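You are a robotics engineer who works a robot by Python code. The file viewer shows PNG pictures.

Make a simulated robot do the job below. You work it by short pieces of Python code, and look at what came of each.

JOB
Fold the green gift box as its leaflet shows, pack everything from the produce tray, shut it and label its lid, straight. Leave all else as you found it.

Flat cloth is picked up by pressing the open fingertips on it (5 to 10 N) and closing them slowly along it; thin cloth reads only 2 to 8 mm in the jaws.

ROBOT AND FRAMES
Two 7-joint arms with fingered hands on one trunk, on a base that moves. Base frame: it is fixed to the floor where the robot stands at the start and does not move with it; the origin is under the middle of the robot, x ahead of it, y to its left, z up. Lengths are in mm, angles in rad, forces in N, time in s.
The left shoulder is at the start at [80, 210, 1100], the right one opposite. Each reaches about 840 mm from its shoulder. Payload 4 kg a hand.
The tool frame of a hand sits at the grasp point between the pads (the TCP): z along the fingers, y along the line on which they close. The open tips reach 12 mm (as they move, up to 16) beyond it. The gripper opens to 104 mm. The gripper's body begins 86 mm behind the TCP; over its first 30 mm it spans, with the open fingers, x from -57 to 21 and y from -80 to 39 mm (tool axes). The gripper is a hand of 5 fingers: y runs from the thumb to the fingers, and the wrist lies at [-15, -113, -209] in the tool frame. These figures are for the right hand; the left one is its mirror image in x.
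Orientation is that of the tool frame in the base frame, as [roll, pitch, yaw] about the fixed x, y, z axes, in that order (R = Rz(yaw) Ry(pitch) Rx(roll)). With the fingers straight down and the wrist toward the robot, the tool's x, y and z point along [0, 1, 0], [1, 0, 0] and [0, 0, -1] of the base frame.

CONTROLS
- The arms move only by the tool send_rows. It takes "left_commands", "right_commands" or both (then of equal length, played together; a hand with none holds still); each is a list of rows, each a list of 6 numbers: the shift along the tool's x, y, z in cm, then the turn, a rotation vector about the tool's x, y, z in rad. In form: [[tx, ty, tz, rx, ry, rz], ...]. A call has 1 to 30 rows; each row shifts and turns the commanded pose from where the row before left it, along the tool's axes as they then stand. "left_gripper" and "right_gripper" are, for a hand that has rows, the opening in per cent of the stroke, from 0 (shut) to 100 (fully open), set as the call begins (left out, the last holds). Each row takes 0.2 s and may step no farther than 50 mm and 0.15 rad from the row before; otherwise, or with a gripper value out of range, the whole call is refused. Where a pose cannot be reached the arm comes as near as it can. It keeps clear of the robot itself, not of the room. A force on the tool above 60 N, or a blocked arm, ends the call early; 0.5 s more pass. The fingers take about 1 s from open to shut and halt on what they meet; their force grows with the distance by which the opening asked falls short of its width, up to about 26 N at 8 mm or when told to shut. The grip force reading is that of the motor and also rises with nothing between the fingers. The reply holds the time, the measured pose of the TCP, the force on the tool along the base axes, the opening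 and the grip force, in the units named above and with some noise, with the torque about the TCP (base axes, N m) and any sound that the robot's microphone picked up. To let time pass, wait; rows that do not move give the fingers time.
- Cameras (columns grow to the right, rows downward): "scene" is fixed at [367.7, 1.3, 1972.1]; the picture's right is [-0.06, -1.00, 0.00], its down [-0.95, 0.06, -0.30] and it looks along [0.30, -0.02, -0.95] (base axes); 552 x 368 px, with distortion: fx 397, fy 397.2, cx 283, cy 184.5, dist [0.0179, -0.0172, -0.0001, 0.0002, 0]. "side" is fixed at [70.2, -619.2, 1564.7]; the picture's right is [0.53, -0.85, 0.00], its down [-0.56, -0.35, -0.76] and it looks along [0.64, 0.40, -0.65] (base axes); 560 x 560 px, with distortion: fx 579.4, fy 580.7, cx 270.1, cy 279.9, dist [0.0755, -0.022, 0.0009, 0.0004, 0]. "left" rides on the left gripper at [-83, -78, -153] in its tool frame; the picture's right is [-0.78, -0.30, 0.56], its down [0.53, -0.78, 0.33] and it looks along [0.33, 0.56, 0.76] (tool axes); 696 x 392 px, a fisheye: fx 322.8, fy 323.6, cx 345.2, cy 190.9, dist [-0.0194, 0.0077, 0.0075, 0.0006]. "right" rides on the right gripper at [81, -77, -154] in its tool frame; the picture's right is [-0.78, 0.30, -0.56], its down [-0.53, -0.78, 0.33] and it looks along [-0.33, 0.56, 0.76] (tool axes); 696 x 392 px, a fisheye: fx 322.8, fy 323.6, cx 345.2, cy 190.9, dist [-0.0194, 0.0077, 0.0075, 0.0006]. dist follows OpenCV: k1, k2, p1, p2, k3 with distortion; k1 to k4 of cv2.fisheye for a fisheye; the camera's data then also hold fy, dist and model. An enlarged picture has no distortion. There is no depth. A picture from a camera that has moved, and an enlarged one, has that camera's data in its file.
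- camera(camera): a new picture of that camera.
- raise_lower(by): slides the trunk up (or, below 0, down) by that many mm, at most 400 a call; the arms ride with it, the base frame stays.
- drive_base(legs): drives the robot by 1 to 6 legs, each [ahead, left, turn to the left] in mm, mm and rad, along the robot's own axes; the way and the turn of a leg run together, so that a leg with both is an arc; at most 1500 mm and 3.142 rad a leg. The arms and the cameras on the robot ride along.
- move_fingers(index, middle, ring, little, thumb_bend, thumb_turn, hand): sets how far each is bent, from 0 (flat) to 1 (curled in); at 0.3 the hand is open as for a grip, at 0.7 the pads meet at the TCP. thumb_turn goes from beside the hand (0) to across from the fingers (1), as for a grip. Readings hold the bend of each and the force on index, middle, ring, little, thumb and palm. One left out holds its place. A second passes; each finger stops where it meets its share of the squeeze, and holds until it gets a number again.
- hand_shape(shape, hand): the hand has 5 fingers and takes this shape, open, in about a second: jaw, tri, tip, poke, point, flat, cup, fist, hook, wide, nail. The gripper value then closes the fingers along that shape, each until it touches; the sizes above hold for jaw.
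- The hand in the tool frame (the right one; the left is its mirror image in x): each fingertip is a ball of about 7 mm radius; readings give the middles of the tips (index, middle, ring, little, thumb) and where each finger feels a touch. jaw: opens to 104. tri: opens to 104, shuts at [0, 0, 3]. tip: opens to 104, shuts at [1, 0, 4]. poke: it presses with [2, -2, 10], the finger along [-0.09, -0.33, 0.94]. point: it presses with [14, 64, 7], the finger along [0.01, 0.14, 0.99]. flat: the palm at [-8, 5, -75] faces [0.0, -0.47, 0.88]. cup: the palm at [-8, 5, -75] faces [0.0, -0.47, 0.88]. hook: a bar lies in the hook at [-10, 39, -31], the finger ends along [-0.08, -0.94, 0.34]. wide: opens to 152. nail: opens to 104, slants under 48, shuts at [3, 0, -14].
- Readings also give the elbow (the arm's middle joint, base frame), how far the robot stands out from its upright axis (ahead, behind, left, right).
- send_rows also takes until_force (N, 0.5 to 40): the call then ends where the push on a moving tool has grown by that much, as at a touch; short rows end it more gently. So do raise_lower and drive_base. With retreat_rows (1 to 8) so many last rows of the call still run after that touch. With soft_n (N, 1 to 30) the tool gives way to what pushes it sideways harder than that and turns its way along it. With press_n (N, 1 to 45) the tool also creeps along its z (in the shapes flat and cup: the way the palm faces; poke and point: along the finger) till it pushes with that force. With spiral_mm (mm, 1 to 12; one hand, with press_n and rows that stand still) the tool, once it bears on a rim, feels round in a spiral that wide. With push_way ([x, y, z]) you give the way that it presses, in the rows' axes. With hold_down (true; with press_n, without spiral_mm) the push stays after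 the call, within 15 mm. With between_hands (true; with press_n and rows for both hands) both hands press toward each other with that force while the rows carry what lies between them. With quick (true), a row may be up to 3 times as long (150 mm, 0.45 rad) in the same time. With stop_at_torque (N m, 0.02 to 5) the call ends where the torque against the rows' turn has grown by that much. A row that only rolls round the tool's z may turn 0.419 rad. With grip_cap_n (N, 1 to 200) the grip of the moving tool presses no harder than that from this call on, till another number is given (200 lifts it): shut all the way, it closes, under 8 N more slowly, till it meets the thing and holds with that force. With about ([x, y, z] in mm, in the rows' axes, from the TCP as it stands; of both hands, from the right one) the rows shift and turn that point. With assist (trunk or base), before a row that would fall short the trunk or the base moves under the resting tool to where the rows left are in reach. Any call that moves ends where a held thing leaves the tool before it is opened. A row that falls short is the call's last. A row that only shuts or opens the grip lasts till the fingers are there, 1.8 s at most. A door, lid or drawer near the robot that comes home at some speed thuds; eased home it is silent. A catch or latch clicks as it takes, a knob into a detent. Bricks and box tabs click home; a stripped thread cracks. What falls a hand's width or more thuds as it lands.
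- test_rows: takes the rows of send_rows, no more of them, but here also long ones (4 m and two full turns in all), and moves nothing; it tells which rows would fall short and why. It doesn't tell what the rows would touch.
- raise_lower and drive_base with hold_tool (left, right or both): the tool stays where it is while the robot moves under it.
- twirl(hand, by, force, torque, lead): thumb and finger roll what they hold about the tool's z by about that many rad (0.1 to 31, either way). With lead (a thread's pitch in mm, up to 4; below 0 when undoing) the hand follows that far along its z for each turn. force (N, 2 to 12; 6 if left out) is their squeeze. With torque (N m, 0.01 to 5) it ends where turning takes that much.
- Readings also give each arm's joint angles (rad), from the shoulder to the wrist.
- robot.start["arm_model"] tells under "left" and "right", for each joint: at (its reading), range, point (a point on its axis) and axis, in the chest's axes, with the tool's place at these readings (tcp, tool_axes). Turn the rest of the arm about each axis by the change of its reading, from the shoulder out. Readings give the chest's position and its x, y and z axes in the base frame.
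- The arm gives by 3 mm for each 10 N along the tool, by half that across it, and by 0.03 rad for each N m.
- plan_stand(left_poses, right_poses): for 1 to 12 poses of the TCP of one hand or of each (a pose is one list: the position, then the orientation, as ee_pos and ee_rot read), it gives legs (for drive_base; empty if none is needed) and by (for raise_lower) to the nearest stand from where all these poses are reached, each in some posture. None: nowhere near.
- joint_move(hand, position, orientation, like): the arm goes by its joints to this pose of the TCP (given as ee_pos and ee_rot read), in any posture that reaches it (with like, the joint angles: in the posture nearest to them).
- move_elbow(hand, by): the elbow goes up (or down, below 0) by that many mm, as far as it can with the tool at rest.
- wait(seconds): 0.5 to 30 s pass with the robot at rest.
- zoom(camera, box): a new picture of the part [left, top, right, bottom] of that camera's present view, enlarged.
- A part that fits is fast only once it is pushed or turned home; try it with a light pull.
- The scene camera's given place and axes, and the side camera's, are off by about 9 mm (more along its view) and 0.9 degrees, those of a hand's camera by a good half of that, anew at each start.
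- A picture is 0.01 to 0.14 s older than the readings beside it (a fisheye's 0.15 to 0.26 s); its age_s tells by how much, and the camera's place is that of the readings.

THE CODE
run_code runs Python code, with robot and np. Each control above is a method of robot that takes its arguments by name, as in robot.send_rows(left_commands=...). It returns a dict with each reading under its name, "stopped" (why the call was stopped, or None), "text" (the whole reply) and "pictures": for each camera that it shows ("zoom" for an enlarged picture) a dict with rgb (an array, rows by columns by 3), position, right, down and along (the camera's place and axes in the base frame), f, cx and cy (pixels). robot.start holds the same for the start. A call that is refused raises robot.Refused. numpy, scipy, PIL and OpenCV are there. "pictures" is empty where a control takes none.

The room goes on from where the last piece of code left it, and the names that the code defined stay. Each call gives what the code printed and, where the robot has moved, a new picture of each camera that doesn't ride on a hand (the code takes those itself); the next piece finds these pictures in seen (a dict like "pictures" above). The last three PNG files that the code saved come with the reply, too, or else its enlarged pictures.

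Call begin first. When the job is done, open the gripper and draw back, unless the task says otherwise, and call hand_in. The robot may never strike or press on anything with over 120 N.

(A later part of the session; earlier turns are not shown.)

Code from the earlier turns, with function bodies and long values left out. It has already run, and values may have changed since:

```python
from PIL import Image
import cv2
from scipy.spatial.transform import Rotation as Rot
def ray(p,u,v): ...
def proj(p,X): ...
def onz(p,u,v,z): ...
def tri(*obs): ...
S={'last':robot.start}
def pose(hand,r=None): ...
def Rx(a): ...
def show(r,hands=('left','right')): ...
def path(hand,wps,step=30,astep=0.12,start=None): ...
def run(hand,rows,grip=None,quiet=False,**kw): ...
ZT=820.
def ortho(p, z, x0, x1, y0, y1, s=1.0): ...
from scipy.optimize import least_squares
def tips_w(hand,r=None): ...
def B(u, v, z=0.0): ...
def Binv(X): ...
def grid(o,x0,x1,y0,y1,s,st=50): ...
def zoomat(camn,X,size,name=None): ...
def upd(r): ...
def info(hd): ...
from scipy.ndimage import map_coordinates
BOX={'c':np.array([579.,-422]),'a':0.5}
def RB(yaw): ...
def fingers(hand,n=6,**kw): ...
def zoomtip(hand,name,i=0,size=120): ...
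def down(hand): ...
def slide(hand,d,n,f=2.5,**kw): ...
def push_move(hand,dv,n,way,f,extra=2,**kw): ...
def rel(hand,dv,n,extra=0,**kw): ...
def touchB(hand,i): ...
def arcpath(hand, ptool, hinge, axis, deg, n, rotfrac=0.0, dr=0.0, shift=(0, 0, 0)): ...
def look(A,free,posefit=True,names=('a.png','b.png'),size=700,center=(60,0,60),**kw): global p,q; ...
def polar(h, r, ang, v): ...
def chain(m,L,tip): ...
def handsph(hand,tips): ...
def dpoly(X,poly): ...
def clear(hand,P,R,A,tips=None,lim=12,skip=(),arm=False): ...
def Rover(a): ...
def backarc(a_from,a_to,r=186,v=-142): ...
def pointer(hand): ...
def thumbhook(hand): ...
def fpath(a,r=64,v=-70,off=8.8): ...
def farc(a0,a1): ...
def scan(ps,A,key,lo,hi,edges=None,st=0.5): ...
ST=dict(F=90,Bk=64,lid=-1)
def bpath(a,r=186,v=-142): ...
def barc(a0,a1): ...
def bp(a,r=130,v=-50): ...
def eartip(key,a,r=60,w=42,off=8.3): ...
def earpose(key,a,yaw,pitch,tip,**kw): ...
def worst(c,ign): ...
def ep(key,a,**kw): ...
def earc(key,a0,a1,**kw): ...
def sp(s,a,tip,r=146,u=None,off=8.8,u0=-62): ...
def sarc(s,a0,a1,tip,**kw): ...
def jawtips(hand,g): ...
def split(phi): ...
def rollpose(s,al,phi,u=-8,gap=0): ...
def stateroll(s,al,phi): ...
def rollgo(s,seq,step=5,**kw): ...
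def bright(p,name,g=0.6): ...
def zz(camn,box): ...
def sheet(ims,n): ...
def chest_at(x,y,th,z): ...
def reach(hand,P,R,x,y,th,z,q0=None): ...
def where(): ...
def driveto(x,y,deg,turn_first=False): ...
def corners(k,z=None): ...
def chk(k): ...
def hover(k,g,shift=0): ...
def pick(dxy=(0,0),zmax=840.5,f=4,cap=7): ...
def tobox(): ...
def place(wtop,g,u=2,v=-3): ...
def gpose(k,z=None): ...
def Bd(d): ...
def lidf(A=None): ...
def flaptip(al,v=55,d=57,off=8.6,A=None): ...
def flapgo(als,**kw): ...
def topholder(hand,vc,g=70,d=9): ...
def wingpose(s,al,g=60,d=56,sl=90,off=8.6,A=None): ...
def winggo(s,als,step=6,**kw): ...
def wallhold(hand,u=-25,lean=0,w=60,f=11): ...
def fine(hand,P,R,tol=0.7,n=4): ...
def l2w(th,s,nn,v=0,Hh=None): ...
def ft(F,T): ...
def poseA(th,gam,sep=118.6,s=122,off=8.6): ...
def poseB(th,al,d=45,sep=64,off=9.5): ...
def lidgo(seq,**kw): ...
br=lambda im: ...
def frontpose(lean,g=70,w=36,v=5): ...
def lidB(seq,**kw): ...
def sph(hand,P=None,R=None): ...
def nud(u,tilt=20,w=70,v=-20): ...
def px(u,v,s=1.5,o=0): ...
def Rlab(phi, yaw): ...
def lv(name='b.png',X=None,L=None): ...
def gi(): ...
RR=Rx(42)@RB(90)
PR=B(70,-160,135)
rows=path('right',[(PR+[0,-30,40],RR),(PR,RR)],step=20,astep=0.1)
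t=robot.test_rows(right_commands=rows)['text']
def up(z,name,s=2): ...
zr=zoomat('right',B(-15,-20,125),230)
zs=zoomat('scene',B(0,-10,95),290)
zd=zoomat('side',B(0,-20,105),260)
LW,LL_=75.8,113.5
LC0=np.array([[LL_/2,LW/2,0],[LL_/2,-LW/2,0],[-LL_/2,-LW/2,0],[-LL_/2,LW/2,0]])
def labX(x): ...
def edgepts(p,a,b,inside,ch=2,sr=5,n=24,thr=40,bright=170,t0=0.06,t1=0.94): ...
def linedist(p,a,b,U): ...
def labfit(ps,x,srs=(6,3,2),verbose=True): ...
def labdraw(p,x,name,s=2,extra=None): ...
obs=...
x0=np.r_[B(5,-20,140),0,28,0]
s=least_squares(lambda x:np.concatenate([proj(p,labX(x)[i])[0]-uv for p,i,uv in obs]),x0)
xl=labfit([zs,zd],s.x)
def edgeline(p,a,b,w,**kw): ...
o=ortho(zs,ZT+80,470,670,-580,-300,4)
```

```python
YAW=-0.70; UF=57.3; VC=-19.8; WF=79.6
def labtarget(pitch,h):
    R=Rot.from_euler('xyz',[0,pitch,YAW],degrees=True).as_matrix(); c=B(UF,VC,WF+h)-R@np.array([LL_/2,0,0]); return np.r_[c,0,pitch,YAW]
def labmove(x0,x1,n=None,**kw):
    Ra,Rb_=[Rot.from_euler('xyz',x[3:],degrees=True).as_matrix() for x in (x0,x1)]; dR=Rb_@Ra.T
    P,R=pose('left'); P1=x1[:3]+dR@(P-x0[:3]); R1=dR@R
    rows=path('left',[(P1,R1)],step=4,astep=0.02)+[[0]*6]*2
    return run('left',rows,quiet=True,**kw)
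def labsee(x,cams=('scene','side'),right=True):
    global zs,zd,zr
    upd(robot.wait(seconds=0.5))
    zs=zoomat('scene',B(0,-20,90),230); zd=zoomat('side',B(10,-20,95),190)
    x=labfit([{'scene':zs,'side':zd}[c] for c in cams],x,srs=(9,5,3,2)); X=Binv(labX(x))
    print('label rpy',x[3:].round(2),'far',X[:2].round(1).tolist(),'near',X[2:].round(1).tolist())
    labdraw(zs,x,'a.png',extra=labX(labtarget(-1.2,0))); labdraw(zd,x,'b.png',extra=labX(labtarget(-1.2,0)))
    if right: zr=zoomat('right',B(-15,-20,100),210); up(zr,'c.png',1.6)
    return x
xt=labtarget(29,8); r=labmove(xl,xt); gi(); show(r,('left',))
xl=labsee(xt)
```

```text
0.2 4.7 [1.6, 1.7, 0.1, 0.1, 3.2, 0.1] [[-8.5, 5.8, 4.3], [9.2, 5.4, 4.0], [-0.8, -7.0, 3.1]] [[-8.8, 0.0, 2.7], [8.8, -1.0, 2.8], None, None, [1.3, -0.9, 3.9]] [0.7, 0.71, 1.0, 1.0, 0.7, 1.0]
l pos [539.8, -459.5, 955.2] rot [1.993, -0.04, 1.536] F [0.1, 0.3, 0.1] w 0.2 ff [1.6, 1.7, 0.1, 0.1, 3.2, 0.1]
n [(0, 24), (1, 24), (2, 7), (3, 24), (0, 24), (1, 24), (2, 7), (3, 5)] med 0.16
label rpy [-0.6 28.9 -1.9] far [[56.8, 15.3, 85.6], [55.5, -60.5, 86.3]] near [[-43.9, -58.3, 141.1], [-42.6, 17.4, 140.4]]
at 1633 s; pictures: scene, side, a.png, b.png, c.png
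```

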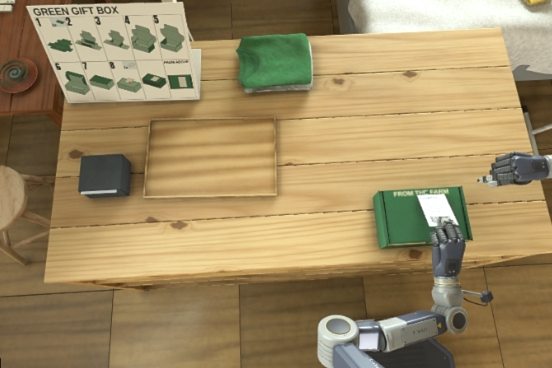

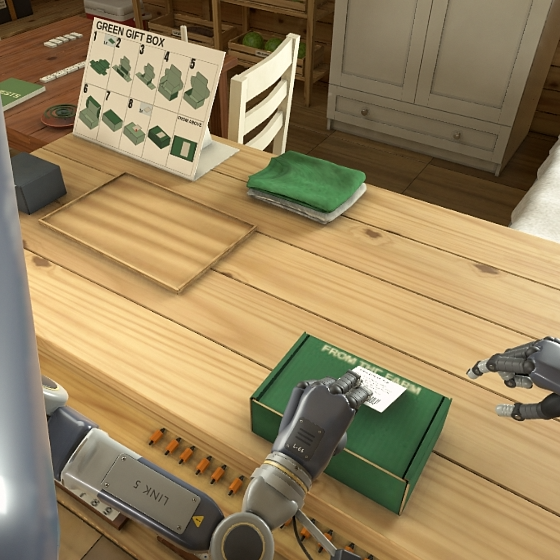

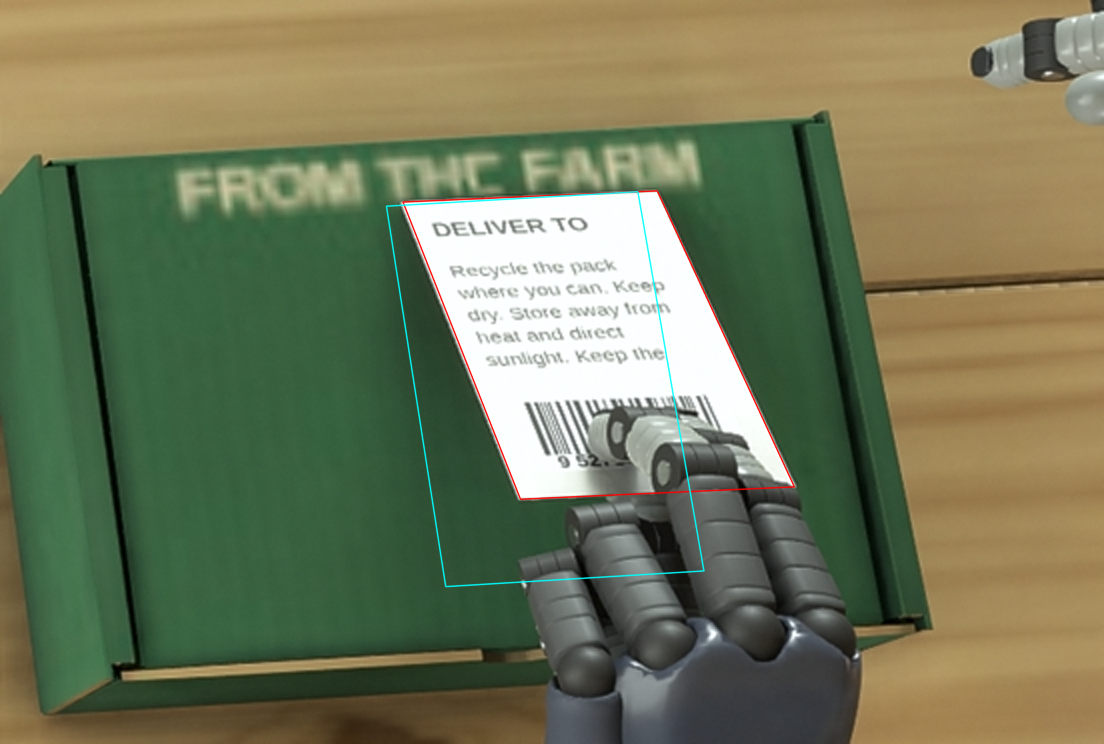

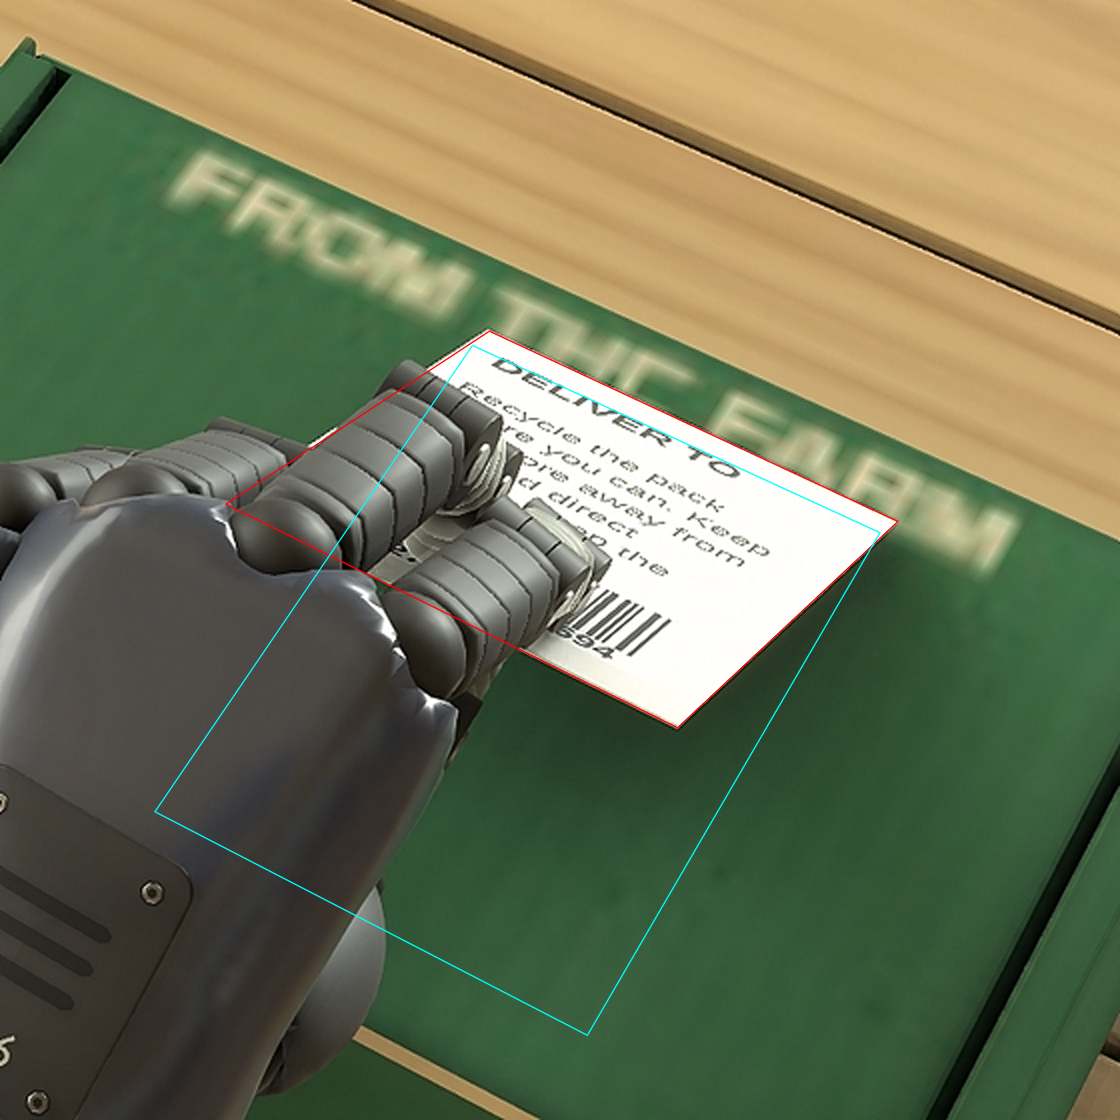

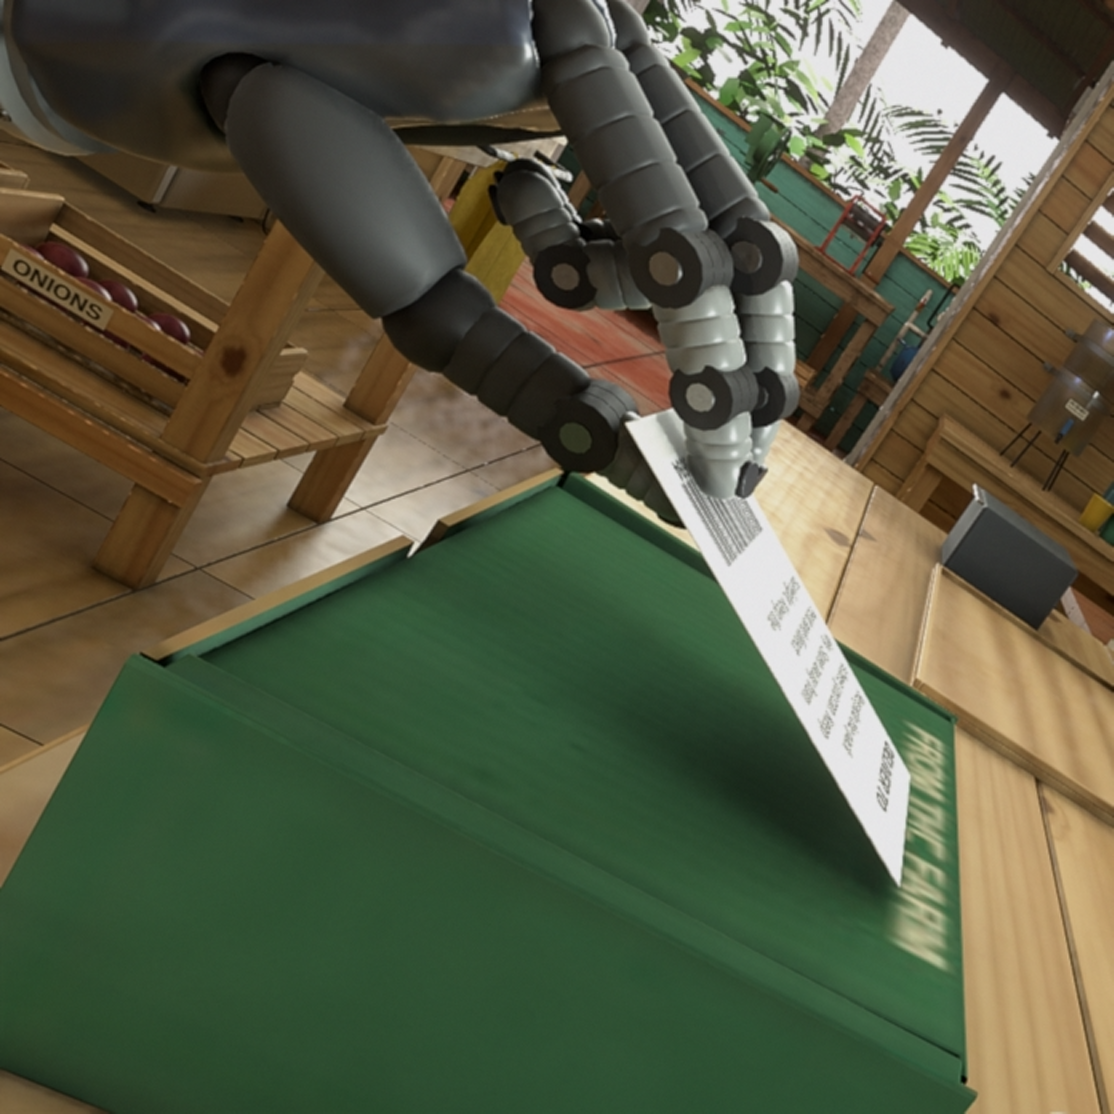

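```python
xt=labtarget(28.9,4); r=labmove(xl,xt); gi(); show(r,('left',))
xl=labsee(xt)
```

```text
0.2 4.8 [1.5, 1.8, 0.0, 0.0, 3.1, 0.1] [[-8.5, 5.8, 4.3], [9.2, 5.4, 4.0], [-0.8, -7.0, 3.1]] [[-9.2, -0.6, 2.9], [8.7, -1.1, 2.9], None, None, [1.0, -1.0, 2.9]] [0.7, 0.71, 1.0, 1.0, 0.7, 1.0]
l pos [540.8, -459.3, 953.4] rot [1.996, -0.049, 1.546] F [0.4, 0.6, 0.3] w 0.2 ff [1.5, 1.8, 0.0, 0.0, 3.1, 0.1]
n [(0, 24), (1, 24), (2, 7), (3, 24), (0, 24), (1, 24), (2, 7), (3, 11)] med 0.19
label rpy [ 0.2 29.  -1.1] far [[58.2, 17.6, 83.6], [57.6, -58.2, 83.4]] near [[-41.7, -57.5, 138.4], [-41.1, 18.3, 138.6]]
at 1635 s; pictures: scene, side, a.png, b.png, c.png
```

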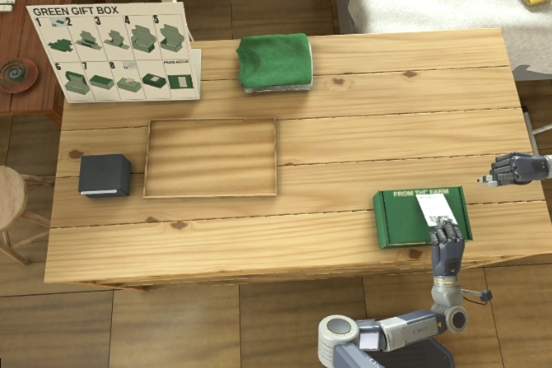

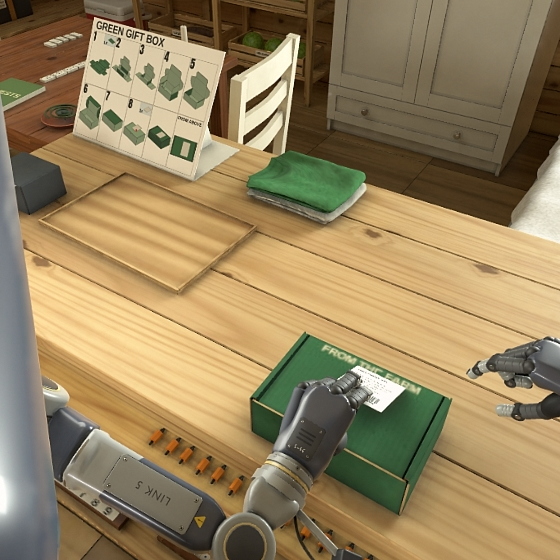

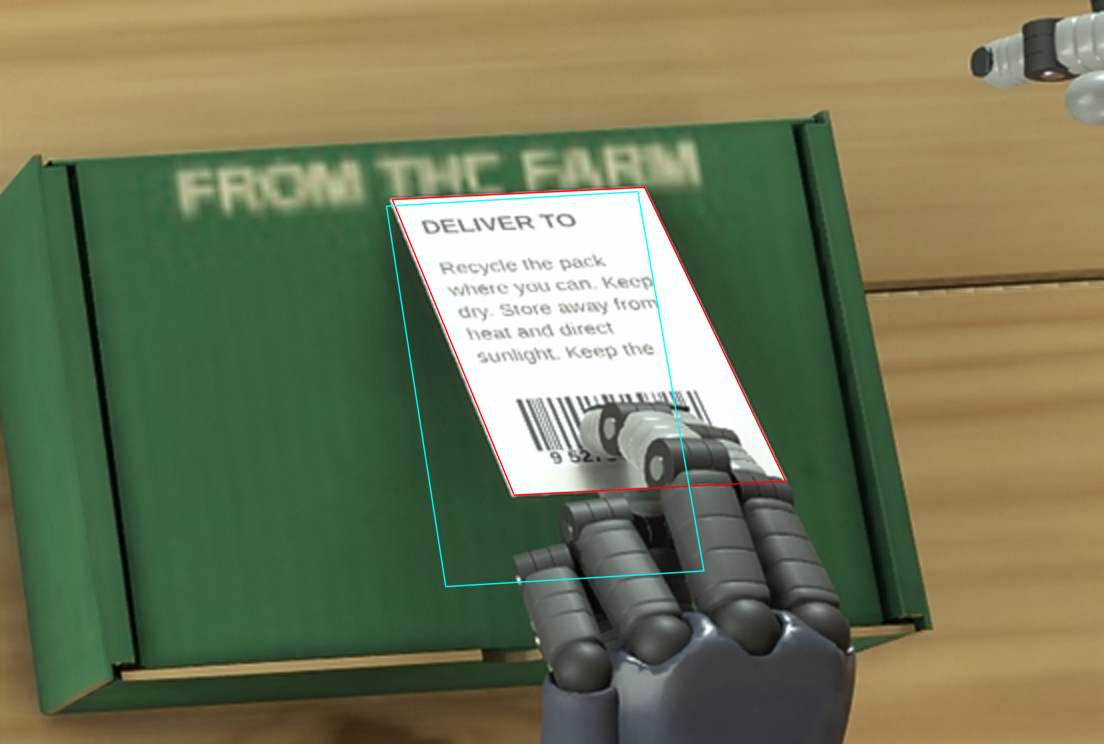

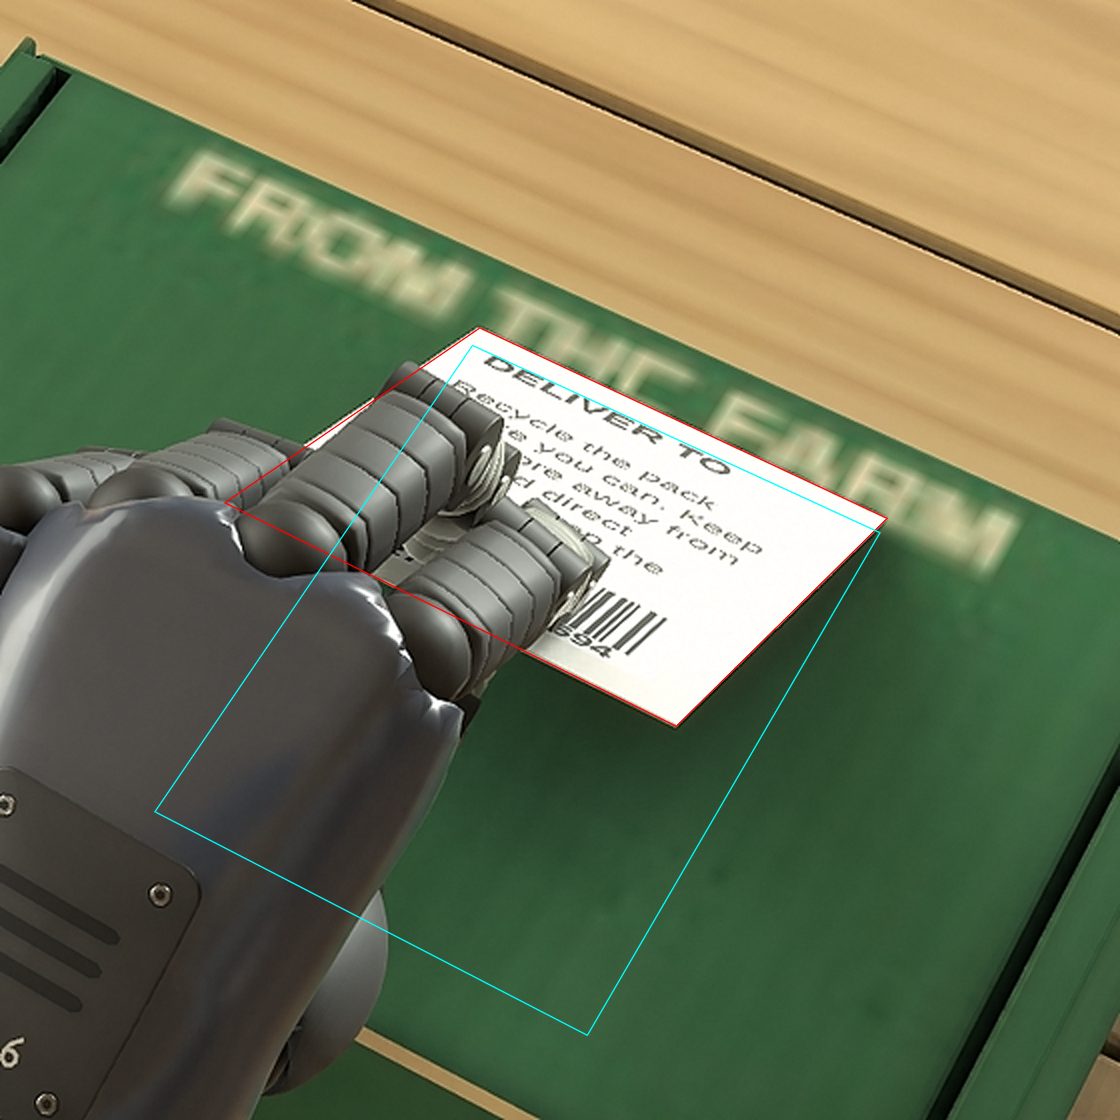

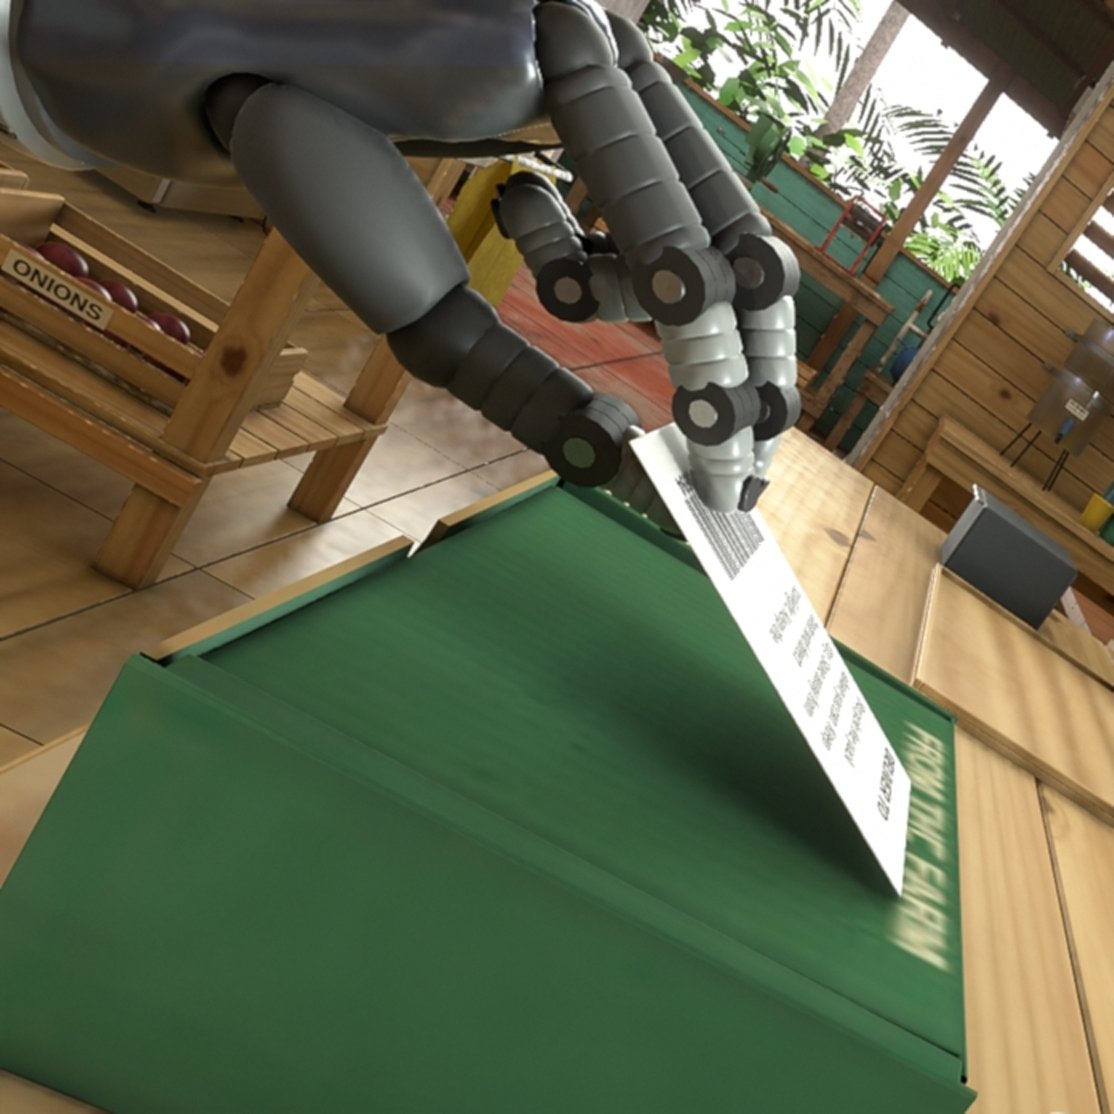

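```python
xt=labtarget(29,1.5); r=labmove(xl,xt); gi()
xl=labsee(xt,right=False)
if abs(xl[5]-YAW)<0.45:
    P,R=pose('left'); pin=Binv(P+R[:,2]*3); far=Binv(labX(xl)[:2].mean(0)); Lp=np.hypot(far[0]-pin[0],far[2]-pin[2]); print('L',Lp,pin,far)
    r=rel('left',Bd([UF-far[0],0,WF-far[2]]),2,extra=1); gi()
    def arc(a0,a1,n):
        rows=[]; R=pose('left')[1]; an=np.radians(np.linspace(a0,a1,n+1))
        for a,b in zip(an[:-1],an[1:]):
            d=Bd([-Lp*(np.cos(b)-np.cos(a)),0,Lp*(np.sin(b)-np.sin(a))]); rows.append([*map(float,R.T@d/10),0,0,0])
        return run('left',rows+[[0]*6]*2,quiet=True)
    r=arc(29,24,4); gi(); print(r['left_wrist_force'],[l for l in r['text'].split('\n') if 'ound' in l])
    xl=labsee(labtarget(24,0))
```

```text
0.2 4.7 [1.5, 1.7, 0.1, 0.1, 3.2, 0.0] [[-8.5, 5.8, 4.3], [9.2, 5.4, 4.0], [-0.8, -7.0, 3.1]] [[-9.4, -0.4, 2.8], [8.8, -0.8, 2.7], None, None, [0.9, -0.8, 2.6]] [0.7, 0.71, 1.0, 1.0, 0.7, 1.0]
n [(0, 24), (1, 24), (2, 7), (3, 24), (0, 24), (1, 24), (2, 6), (3, 13)] med 0.22
label rpy [ 0.3 28.7 -0.5] far [[58.1, 18.1, 81.5], [58.1, -57.7, 81.2]] near [[-41.4, -58.0, 135.7], [-41.5, 17.8, 136.0]]
L 97.18608886367355 [-26.8 -20.5 128.6] [ 58.1 -19.8  81.4]
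0.2 5.2 [1.6, 1.7, 0.1, 0.0, 3.2, 0.0] [[-8.5, 5.8, 4.3], [9.2, 5.4, 4.0], [-0.8, -7.0, 3.1]] [[-9.0, 0.1, 3.2], [8.3, -1.3, 3.6], None, None, [1.2, -1.4, 3.6]] [0.7, 0.71, 1.0, 1.0, 0.7, 1.0]
0.2 4.8 [1.3, 1.7, 0.0, 0.1, 3.2, 0.0] [[-8.5, 5.8, 4.3], [9.2, 5.4, 4.0], [-0.8, -7.0, 3.1]] [[-8.9, -0.4, 3.7], [9.9, -0.8, 3.9], None, None, [1.1, -0.6, 3.5]] [0.7, 0.71, 1.0, 1.0, 0.7, 1.0]
[-1.0, -1.2, -0.7] []
n [(0, 24), (1, 24), (2, 6), (3, 24), (0, 24), (1, 24), (2, 6), (3, 18)] med 0.31
label rpy [ 0.2 23.1 -0.6] far [[56.8, 18.2, 81.5], [56.8, -57.6, 81.2]] near [[-47.6, -57.7, 125.8], [-47.6, 18.1, 126.0]]
at 1638 s; pictures: scene, side, a.png, b.png, c.png
```

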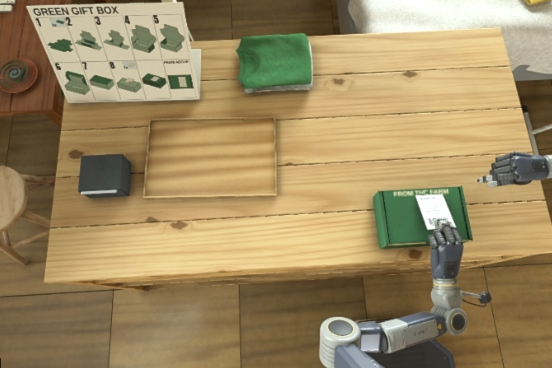

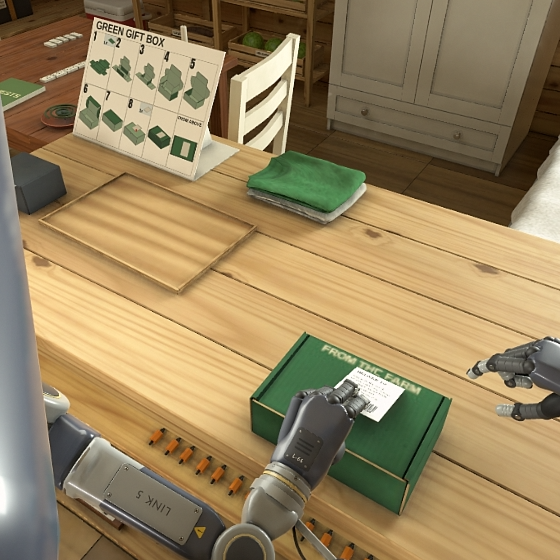

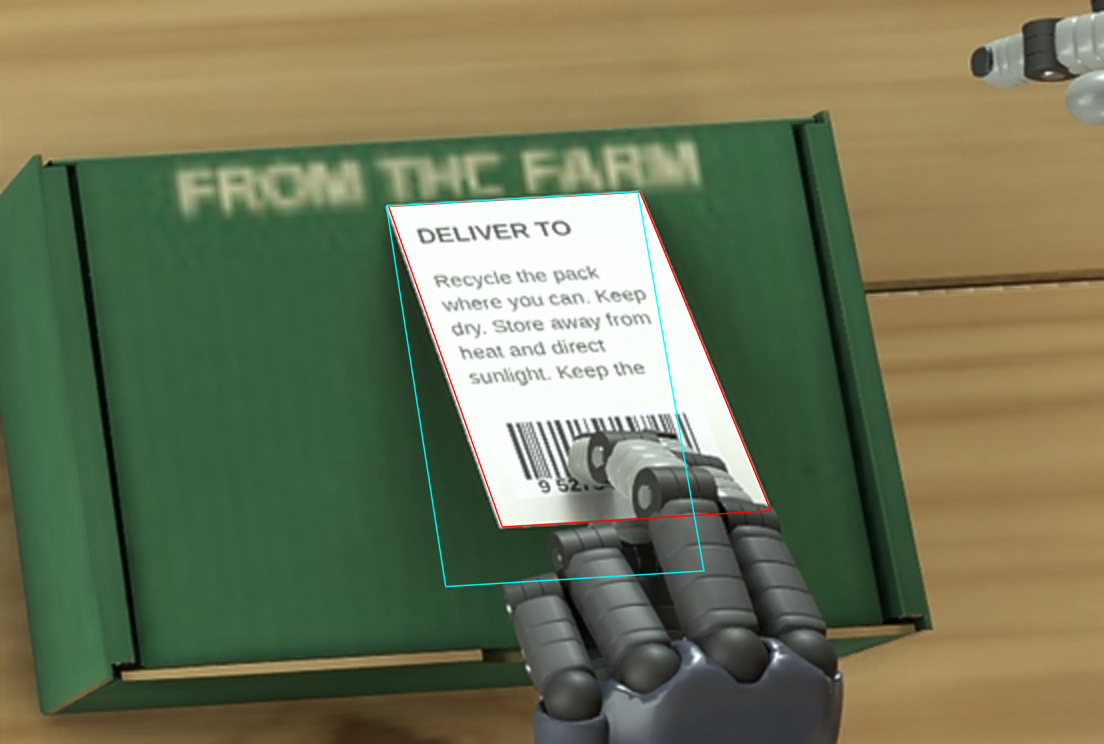

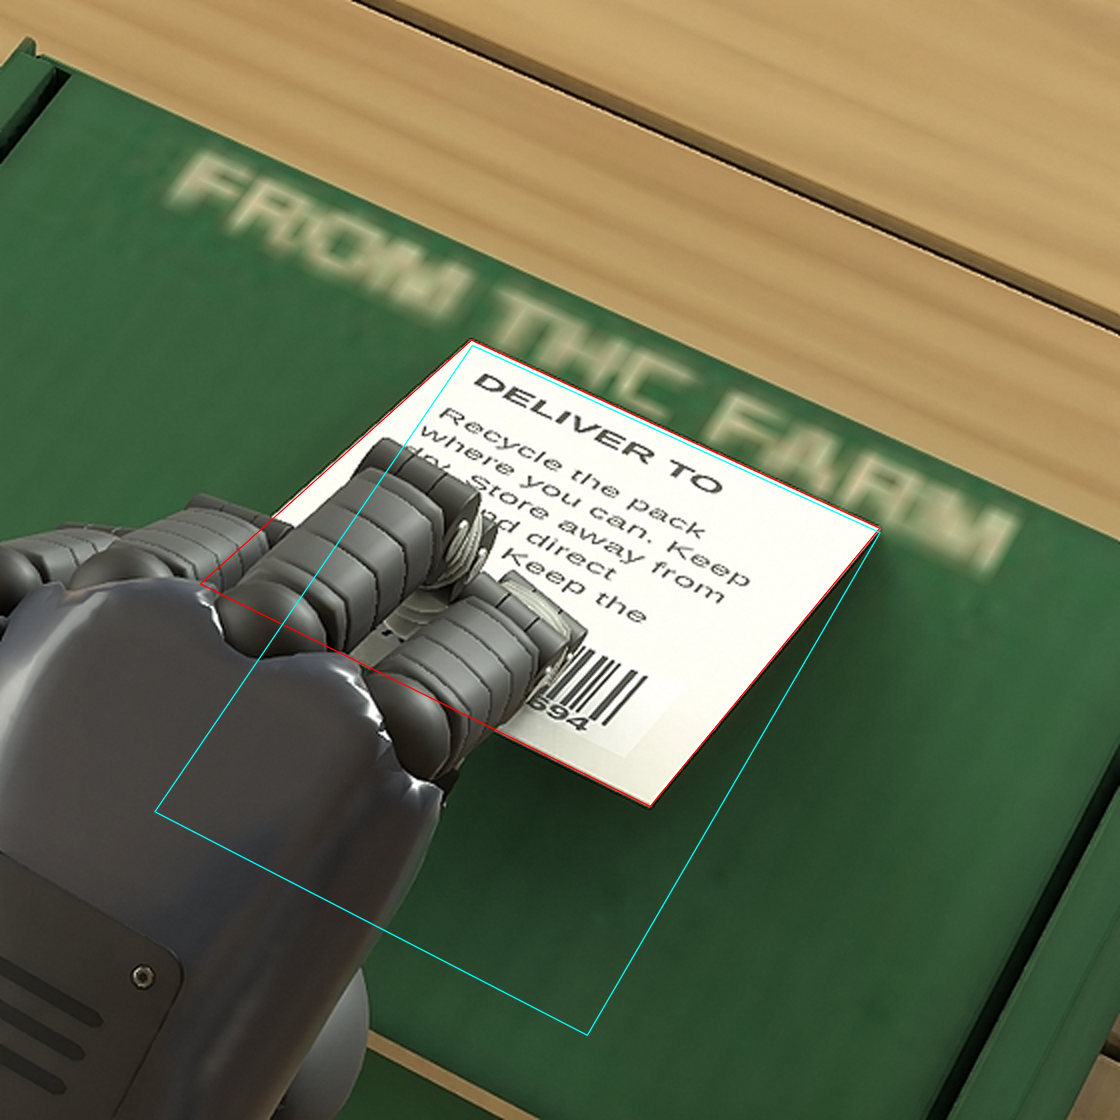

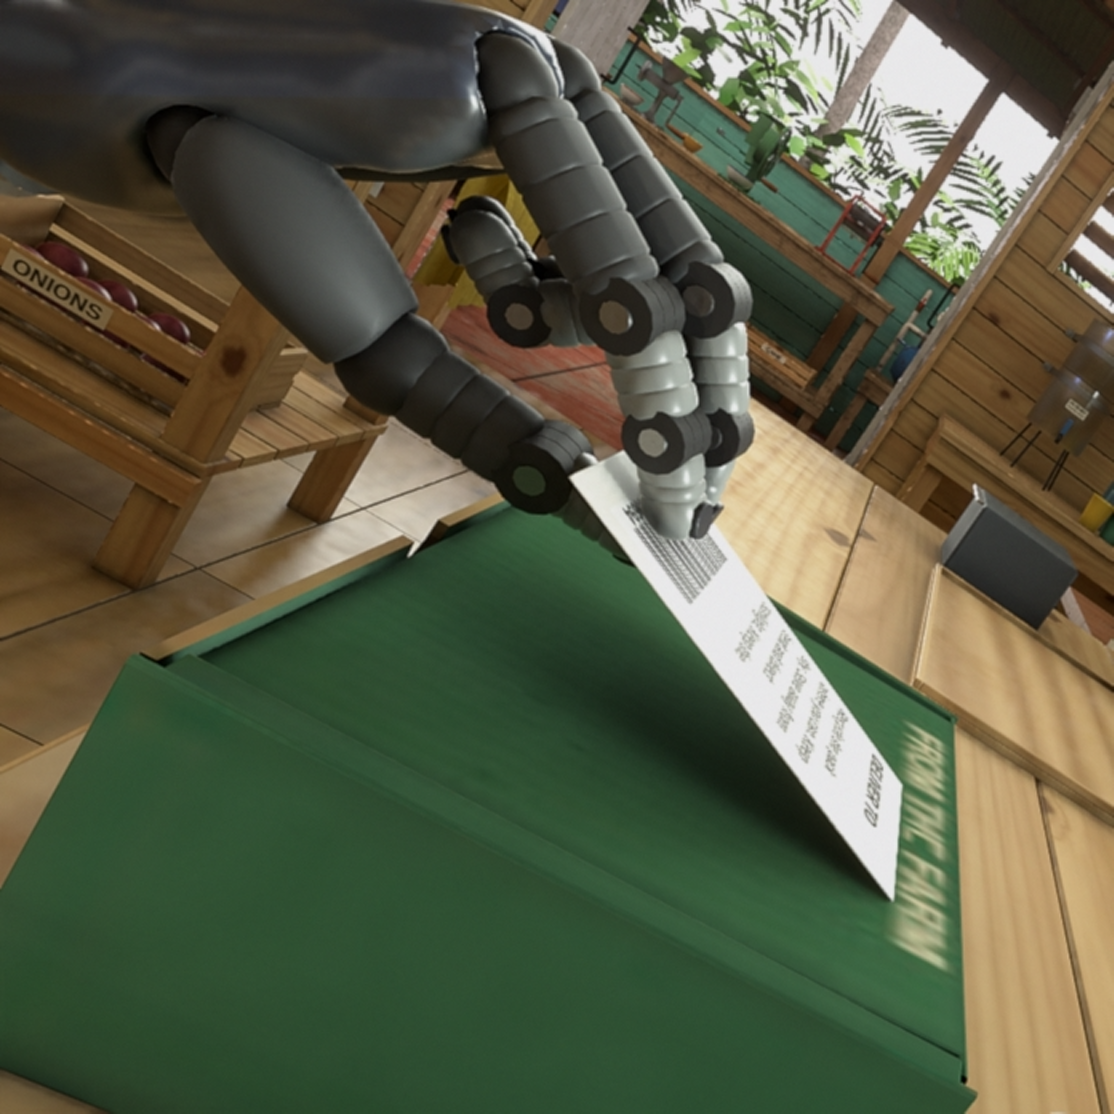

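```python
def onv(p,u,v_,vv):
    o,d=ray(p,u,v_); ob=Binv(o); db=Binv(o+d)-ob; return ob+db*(vv-ob[1])/db[1]
for nm,uv,vv in [('IP',(533,479),-28),('IPbot',(515,511),-28),('MCPbot',(360,405),-30),('tipbot',(622,560),-22)]: print(nm,onv(zr,*px(*uv,1.6),vv).round(1))
print(Binv(tips_w('left')[4]))
r=arc(23.1,18,4); gi(); print(r['left_wrist_force'])
xl=labsee(labtarget(18,1.7),right=False)
r=arc(18,14,4); gi(); print(r['left_wrist_force'])
xl=labsee(labtarget(14,1.7))
```

```text
IP [-56.1 -28.  111.5]
IPbot [-55.9 -28.  102.9]
MCPbot [-90.9 -30.  105.5]
tipbot [-32.5 -22.  104.6]
[-36.3 -21.1 113.6]
0.6 4.5 [1.8, 1.9, 0.1, 0.0, 3.6, 0.0] [[-8.5, 5.8, 4.3], [9.1, 5.2, 3.1], [0.0, -7.2, 1.8]] [[-8.9, -0.4, 4.1], [8.4, -1.1, 3.4], None, None, [0.5, -0.2, 2.2]] [0.7, 0.71, 1.0, 1.0, 0.71, 1.0]
[0.6, 0.5, -0.9]
n [(0, 24), (1, 24), (2, 5), (3, 24), (0, 24), (1, 24), (2, 6), (3, 19)] med 0.33
label rpy [ 0.1 17.9  0.7] far [[55.0, 22.4, 81.4], [56.7, -53.3, 81.2]] near [[-51.2, -55.9, 116.1], [-53.0, 19.9, 116.3]]
0.6 4.9 [1.8, 2.1, 0.1, 0.0, 3.7, 0.1] [[-8.5, 5.8, 4.3], [9.1, 5.2, 3.1], [0.0, -7.2, 1.8]] [[-8.5, 0.3, 5.5], [8.6, -1.5, 4.4], None, None, [-0.3, -0.9, 1.8]] [0.7, 0.71, 1.0, 1.0, 0.71, 1.0]
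[0.1, -0.6, 0.1]
n [(0, 24), (1, 24), (2, 5), (3, 24), (0, 24), (1, 24), (2, 6), (3, 19)] med 0.35
label rpy [ 0.1 13.7  1.2] far [[54.6, 22.6, 81.4], [57.1, -53.2, 81.3]] near [[-53.2, -56.8, 108.1], [-55.6, 19.0, 108.2]]
at 1642 s; pictures: scene, side, a.png, b.png, c.png
```

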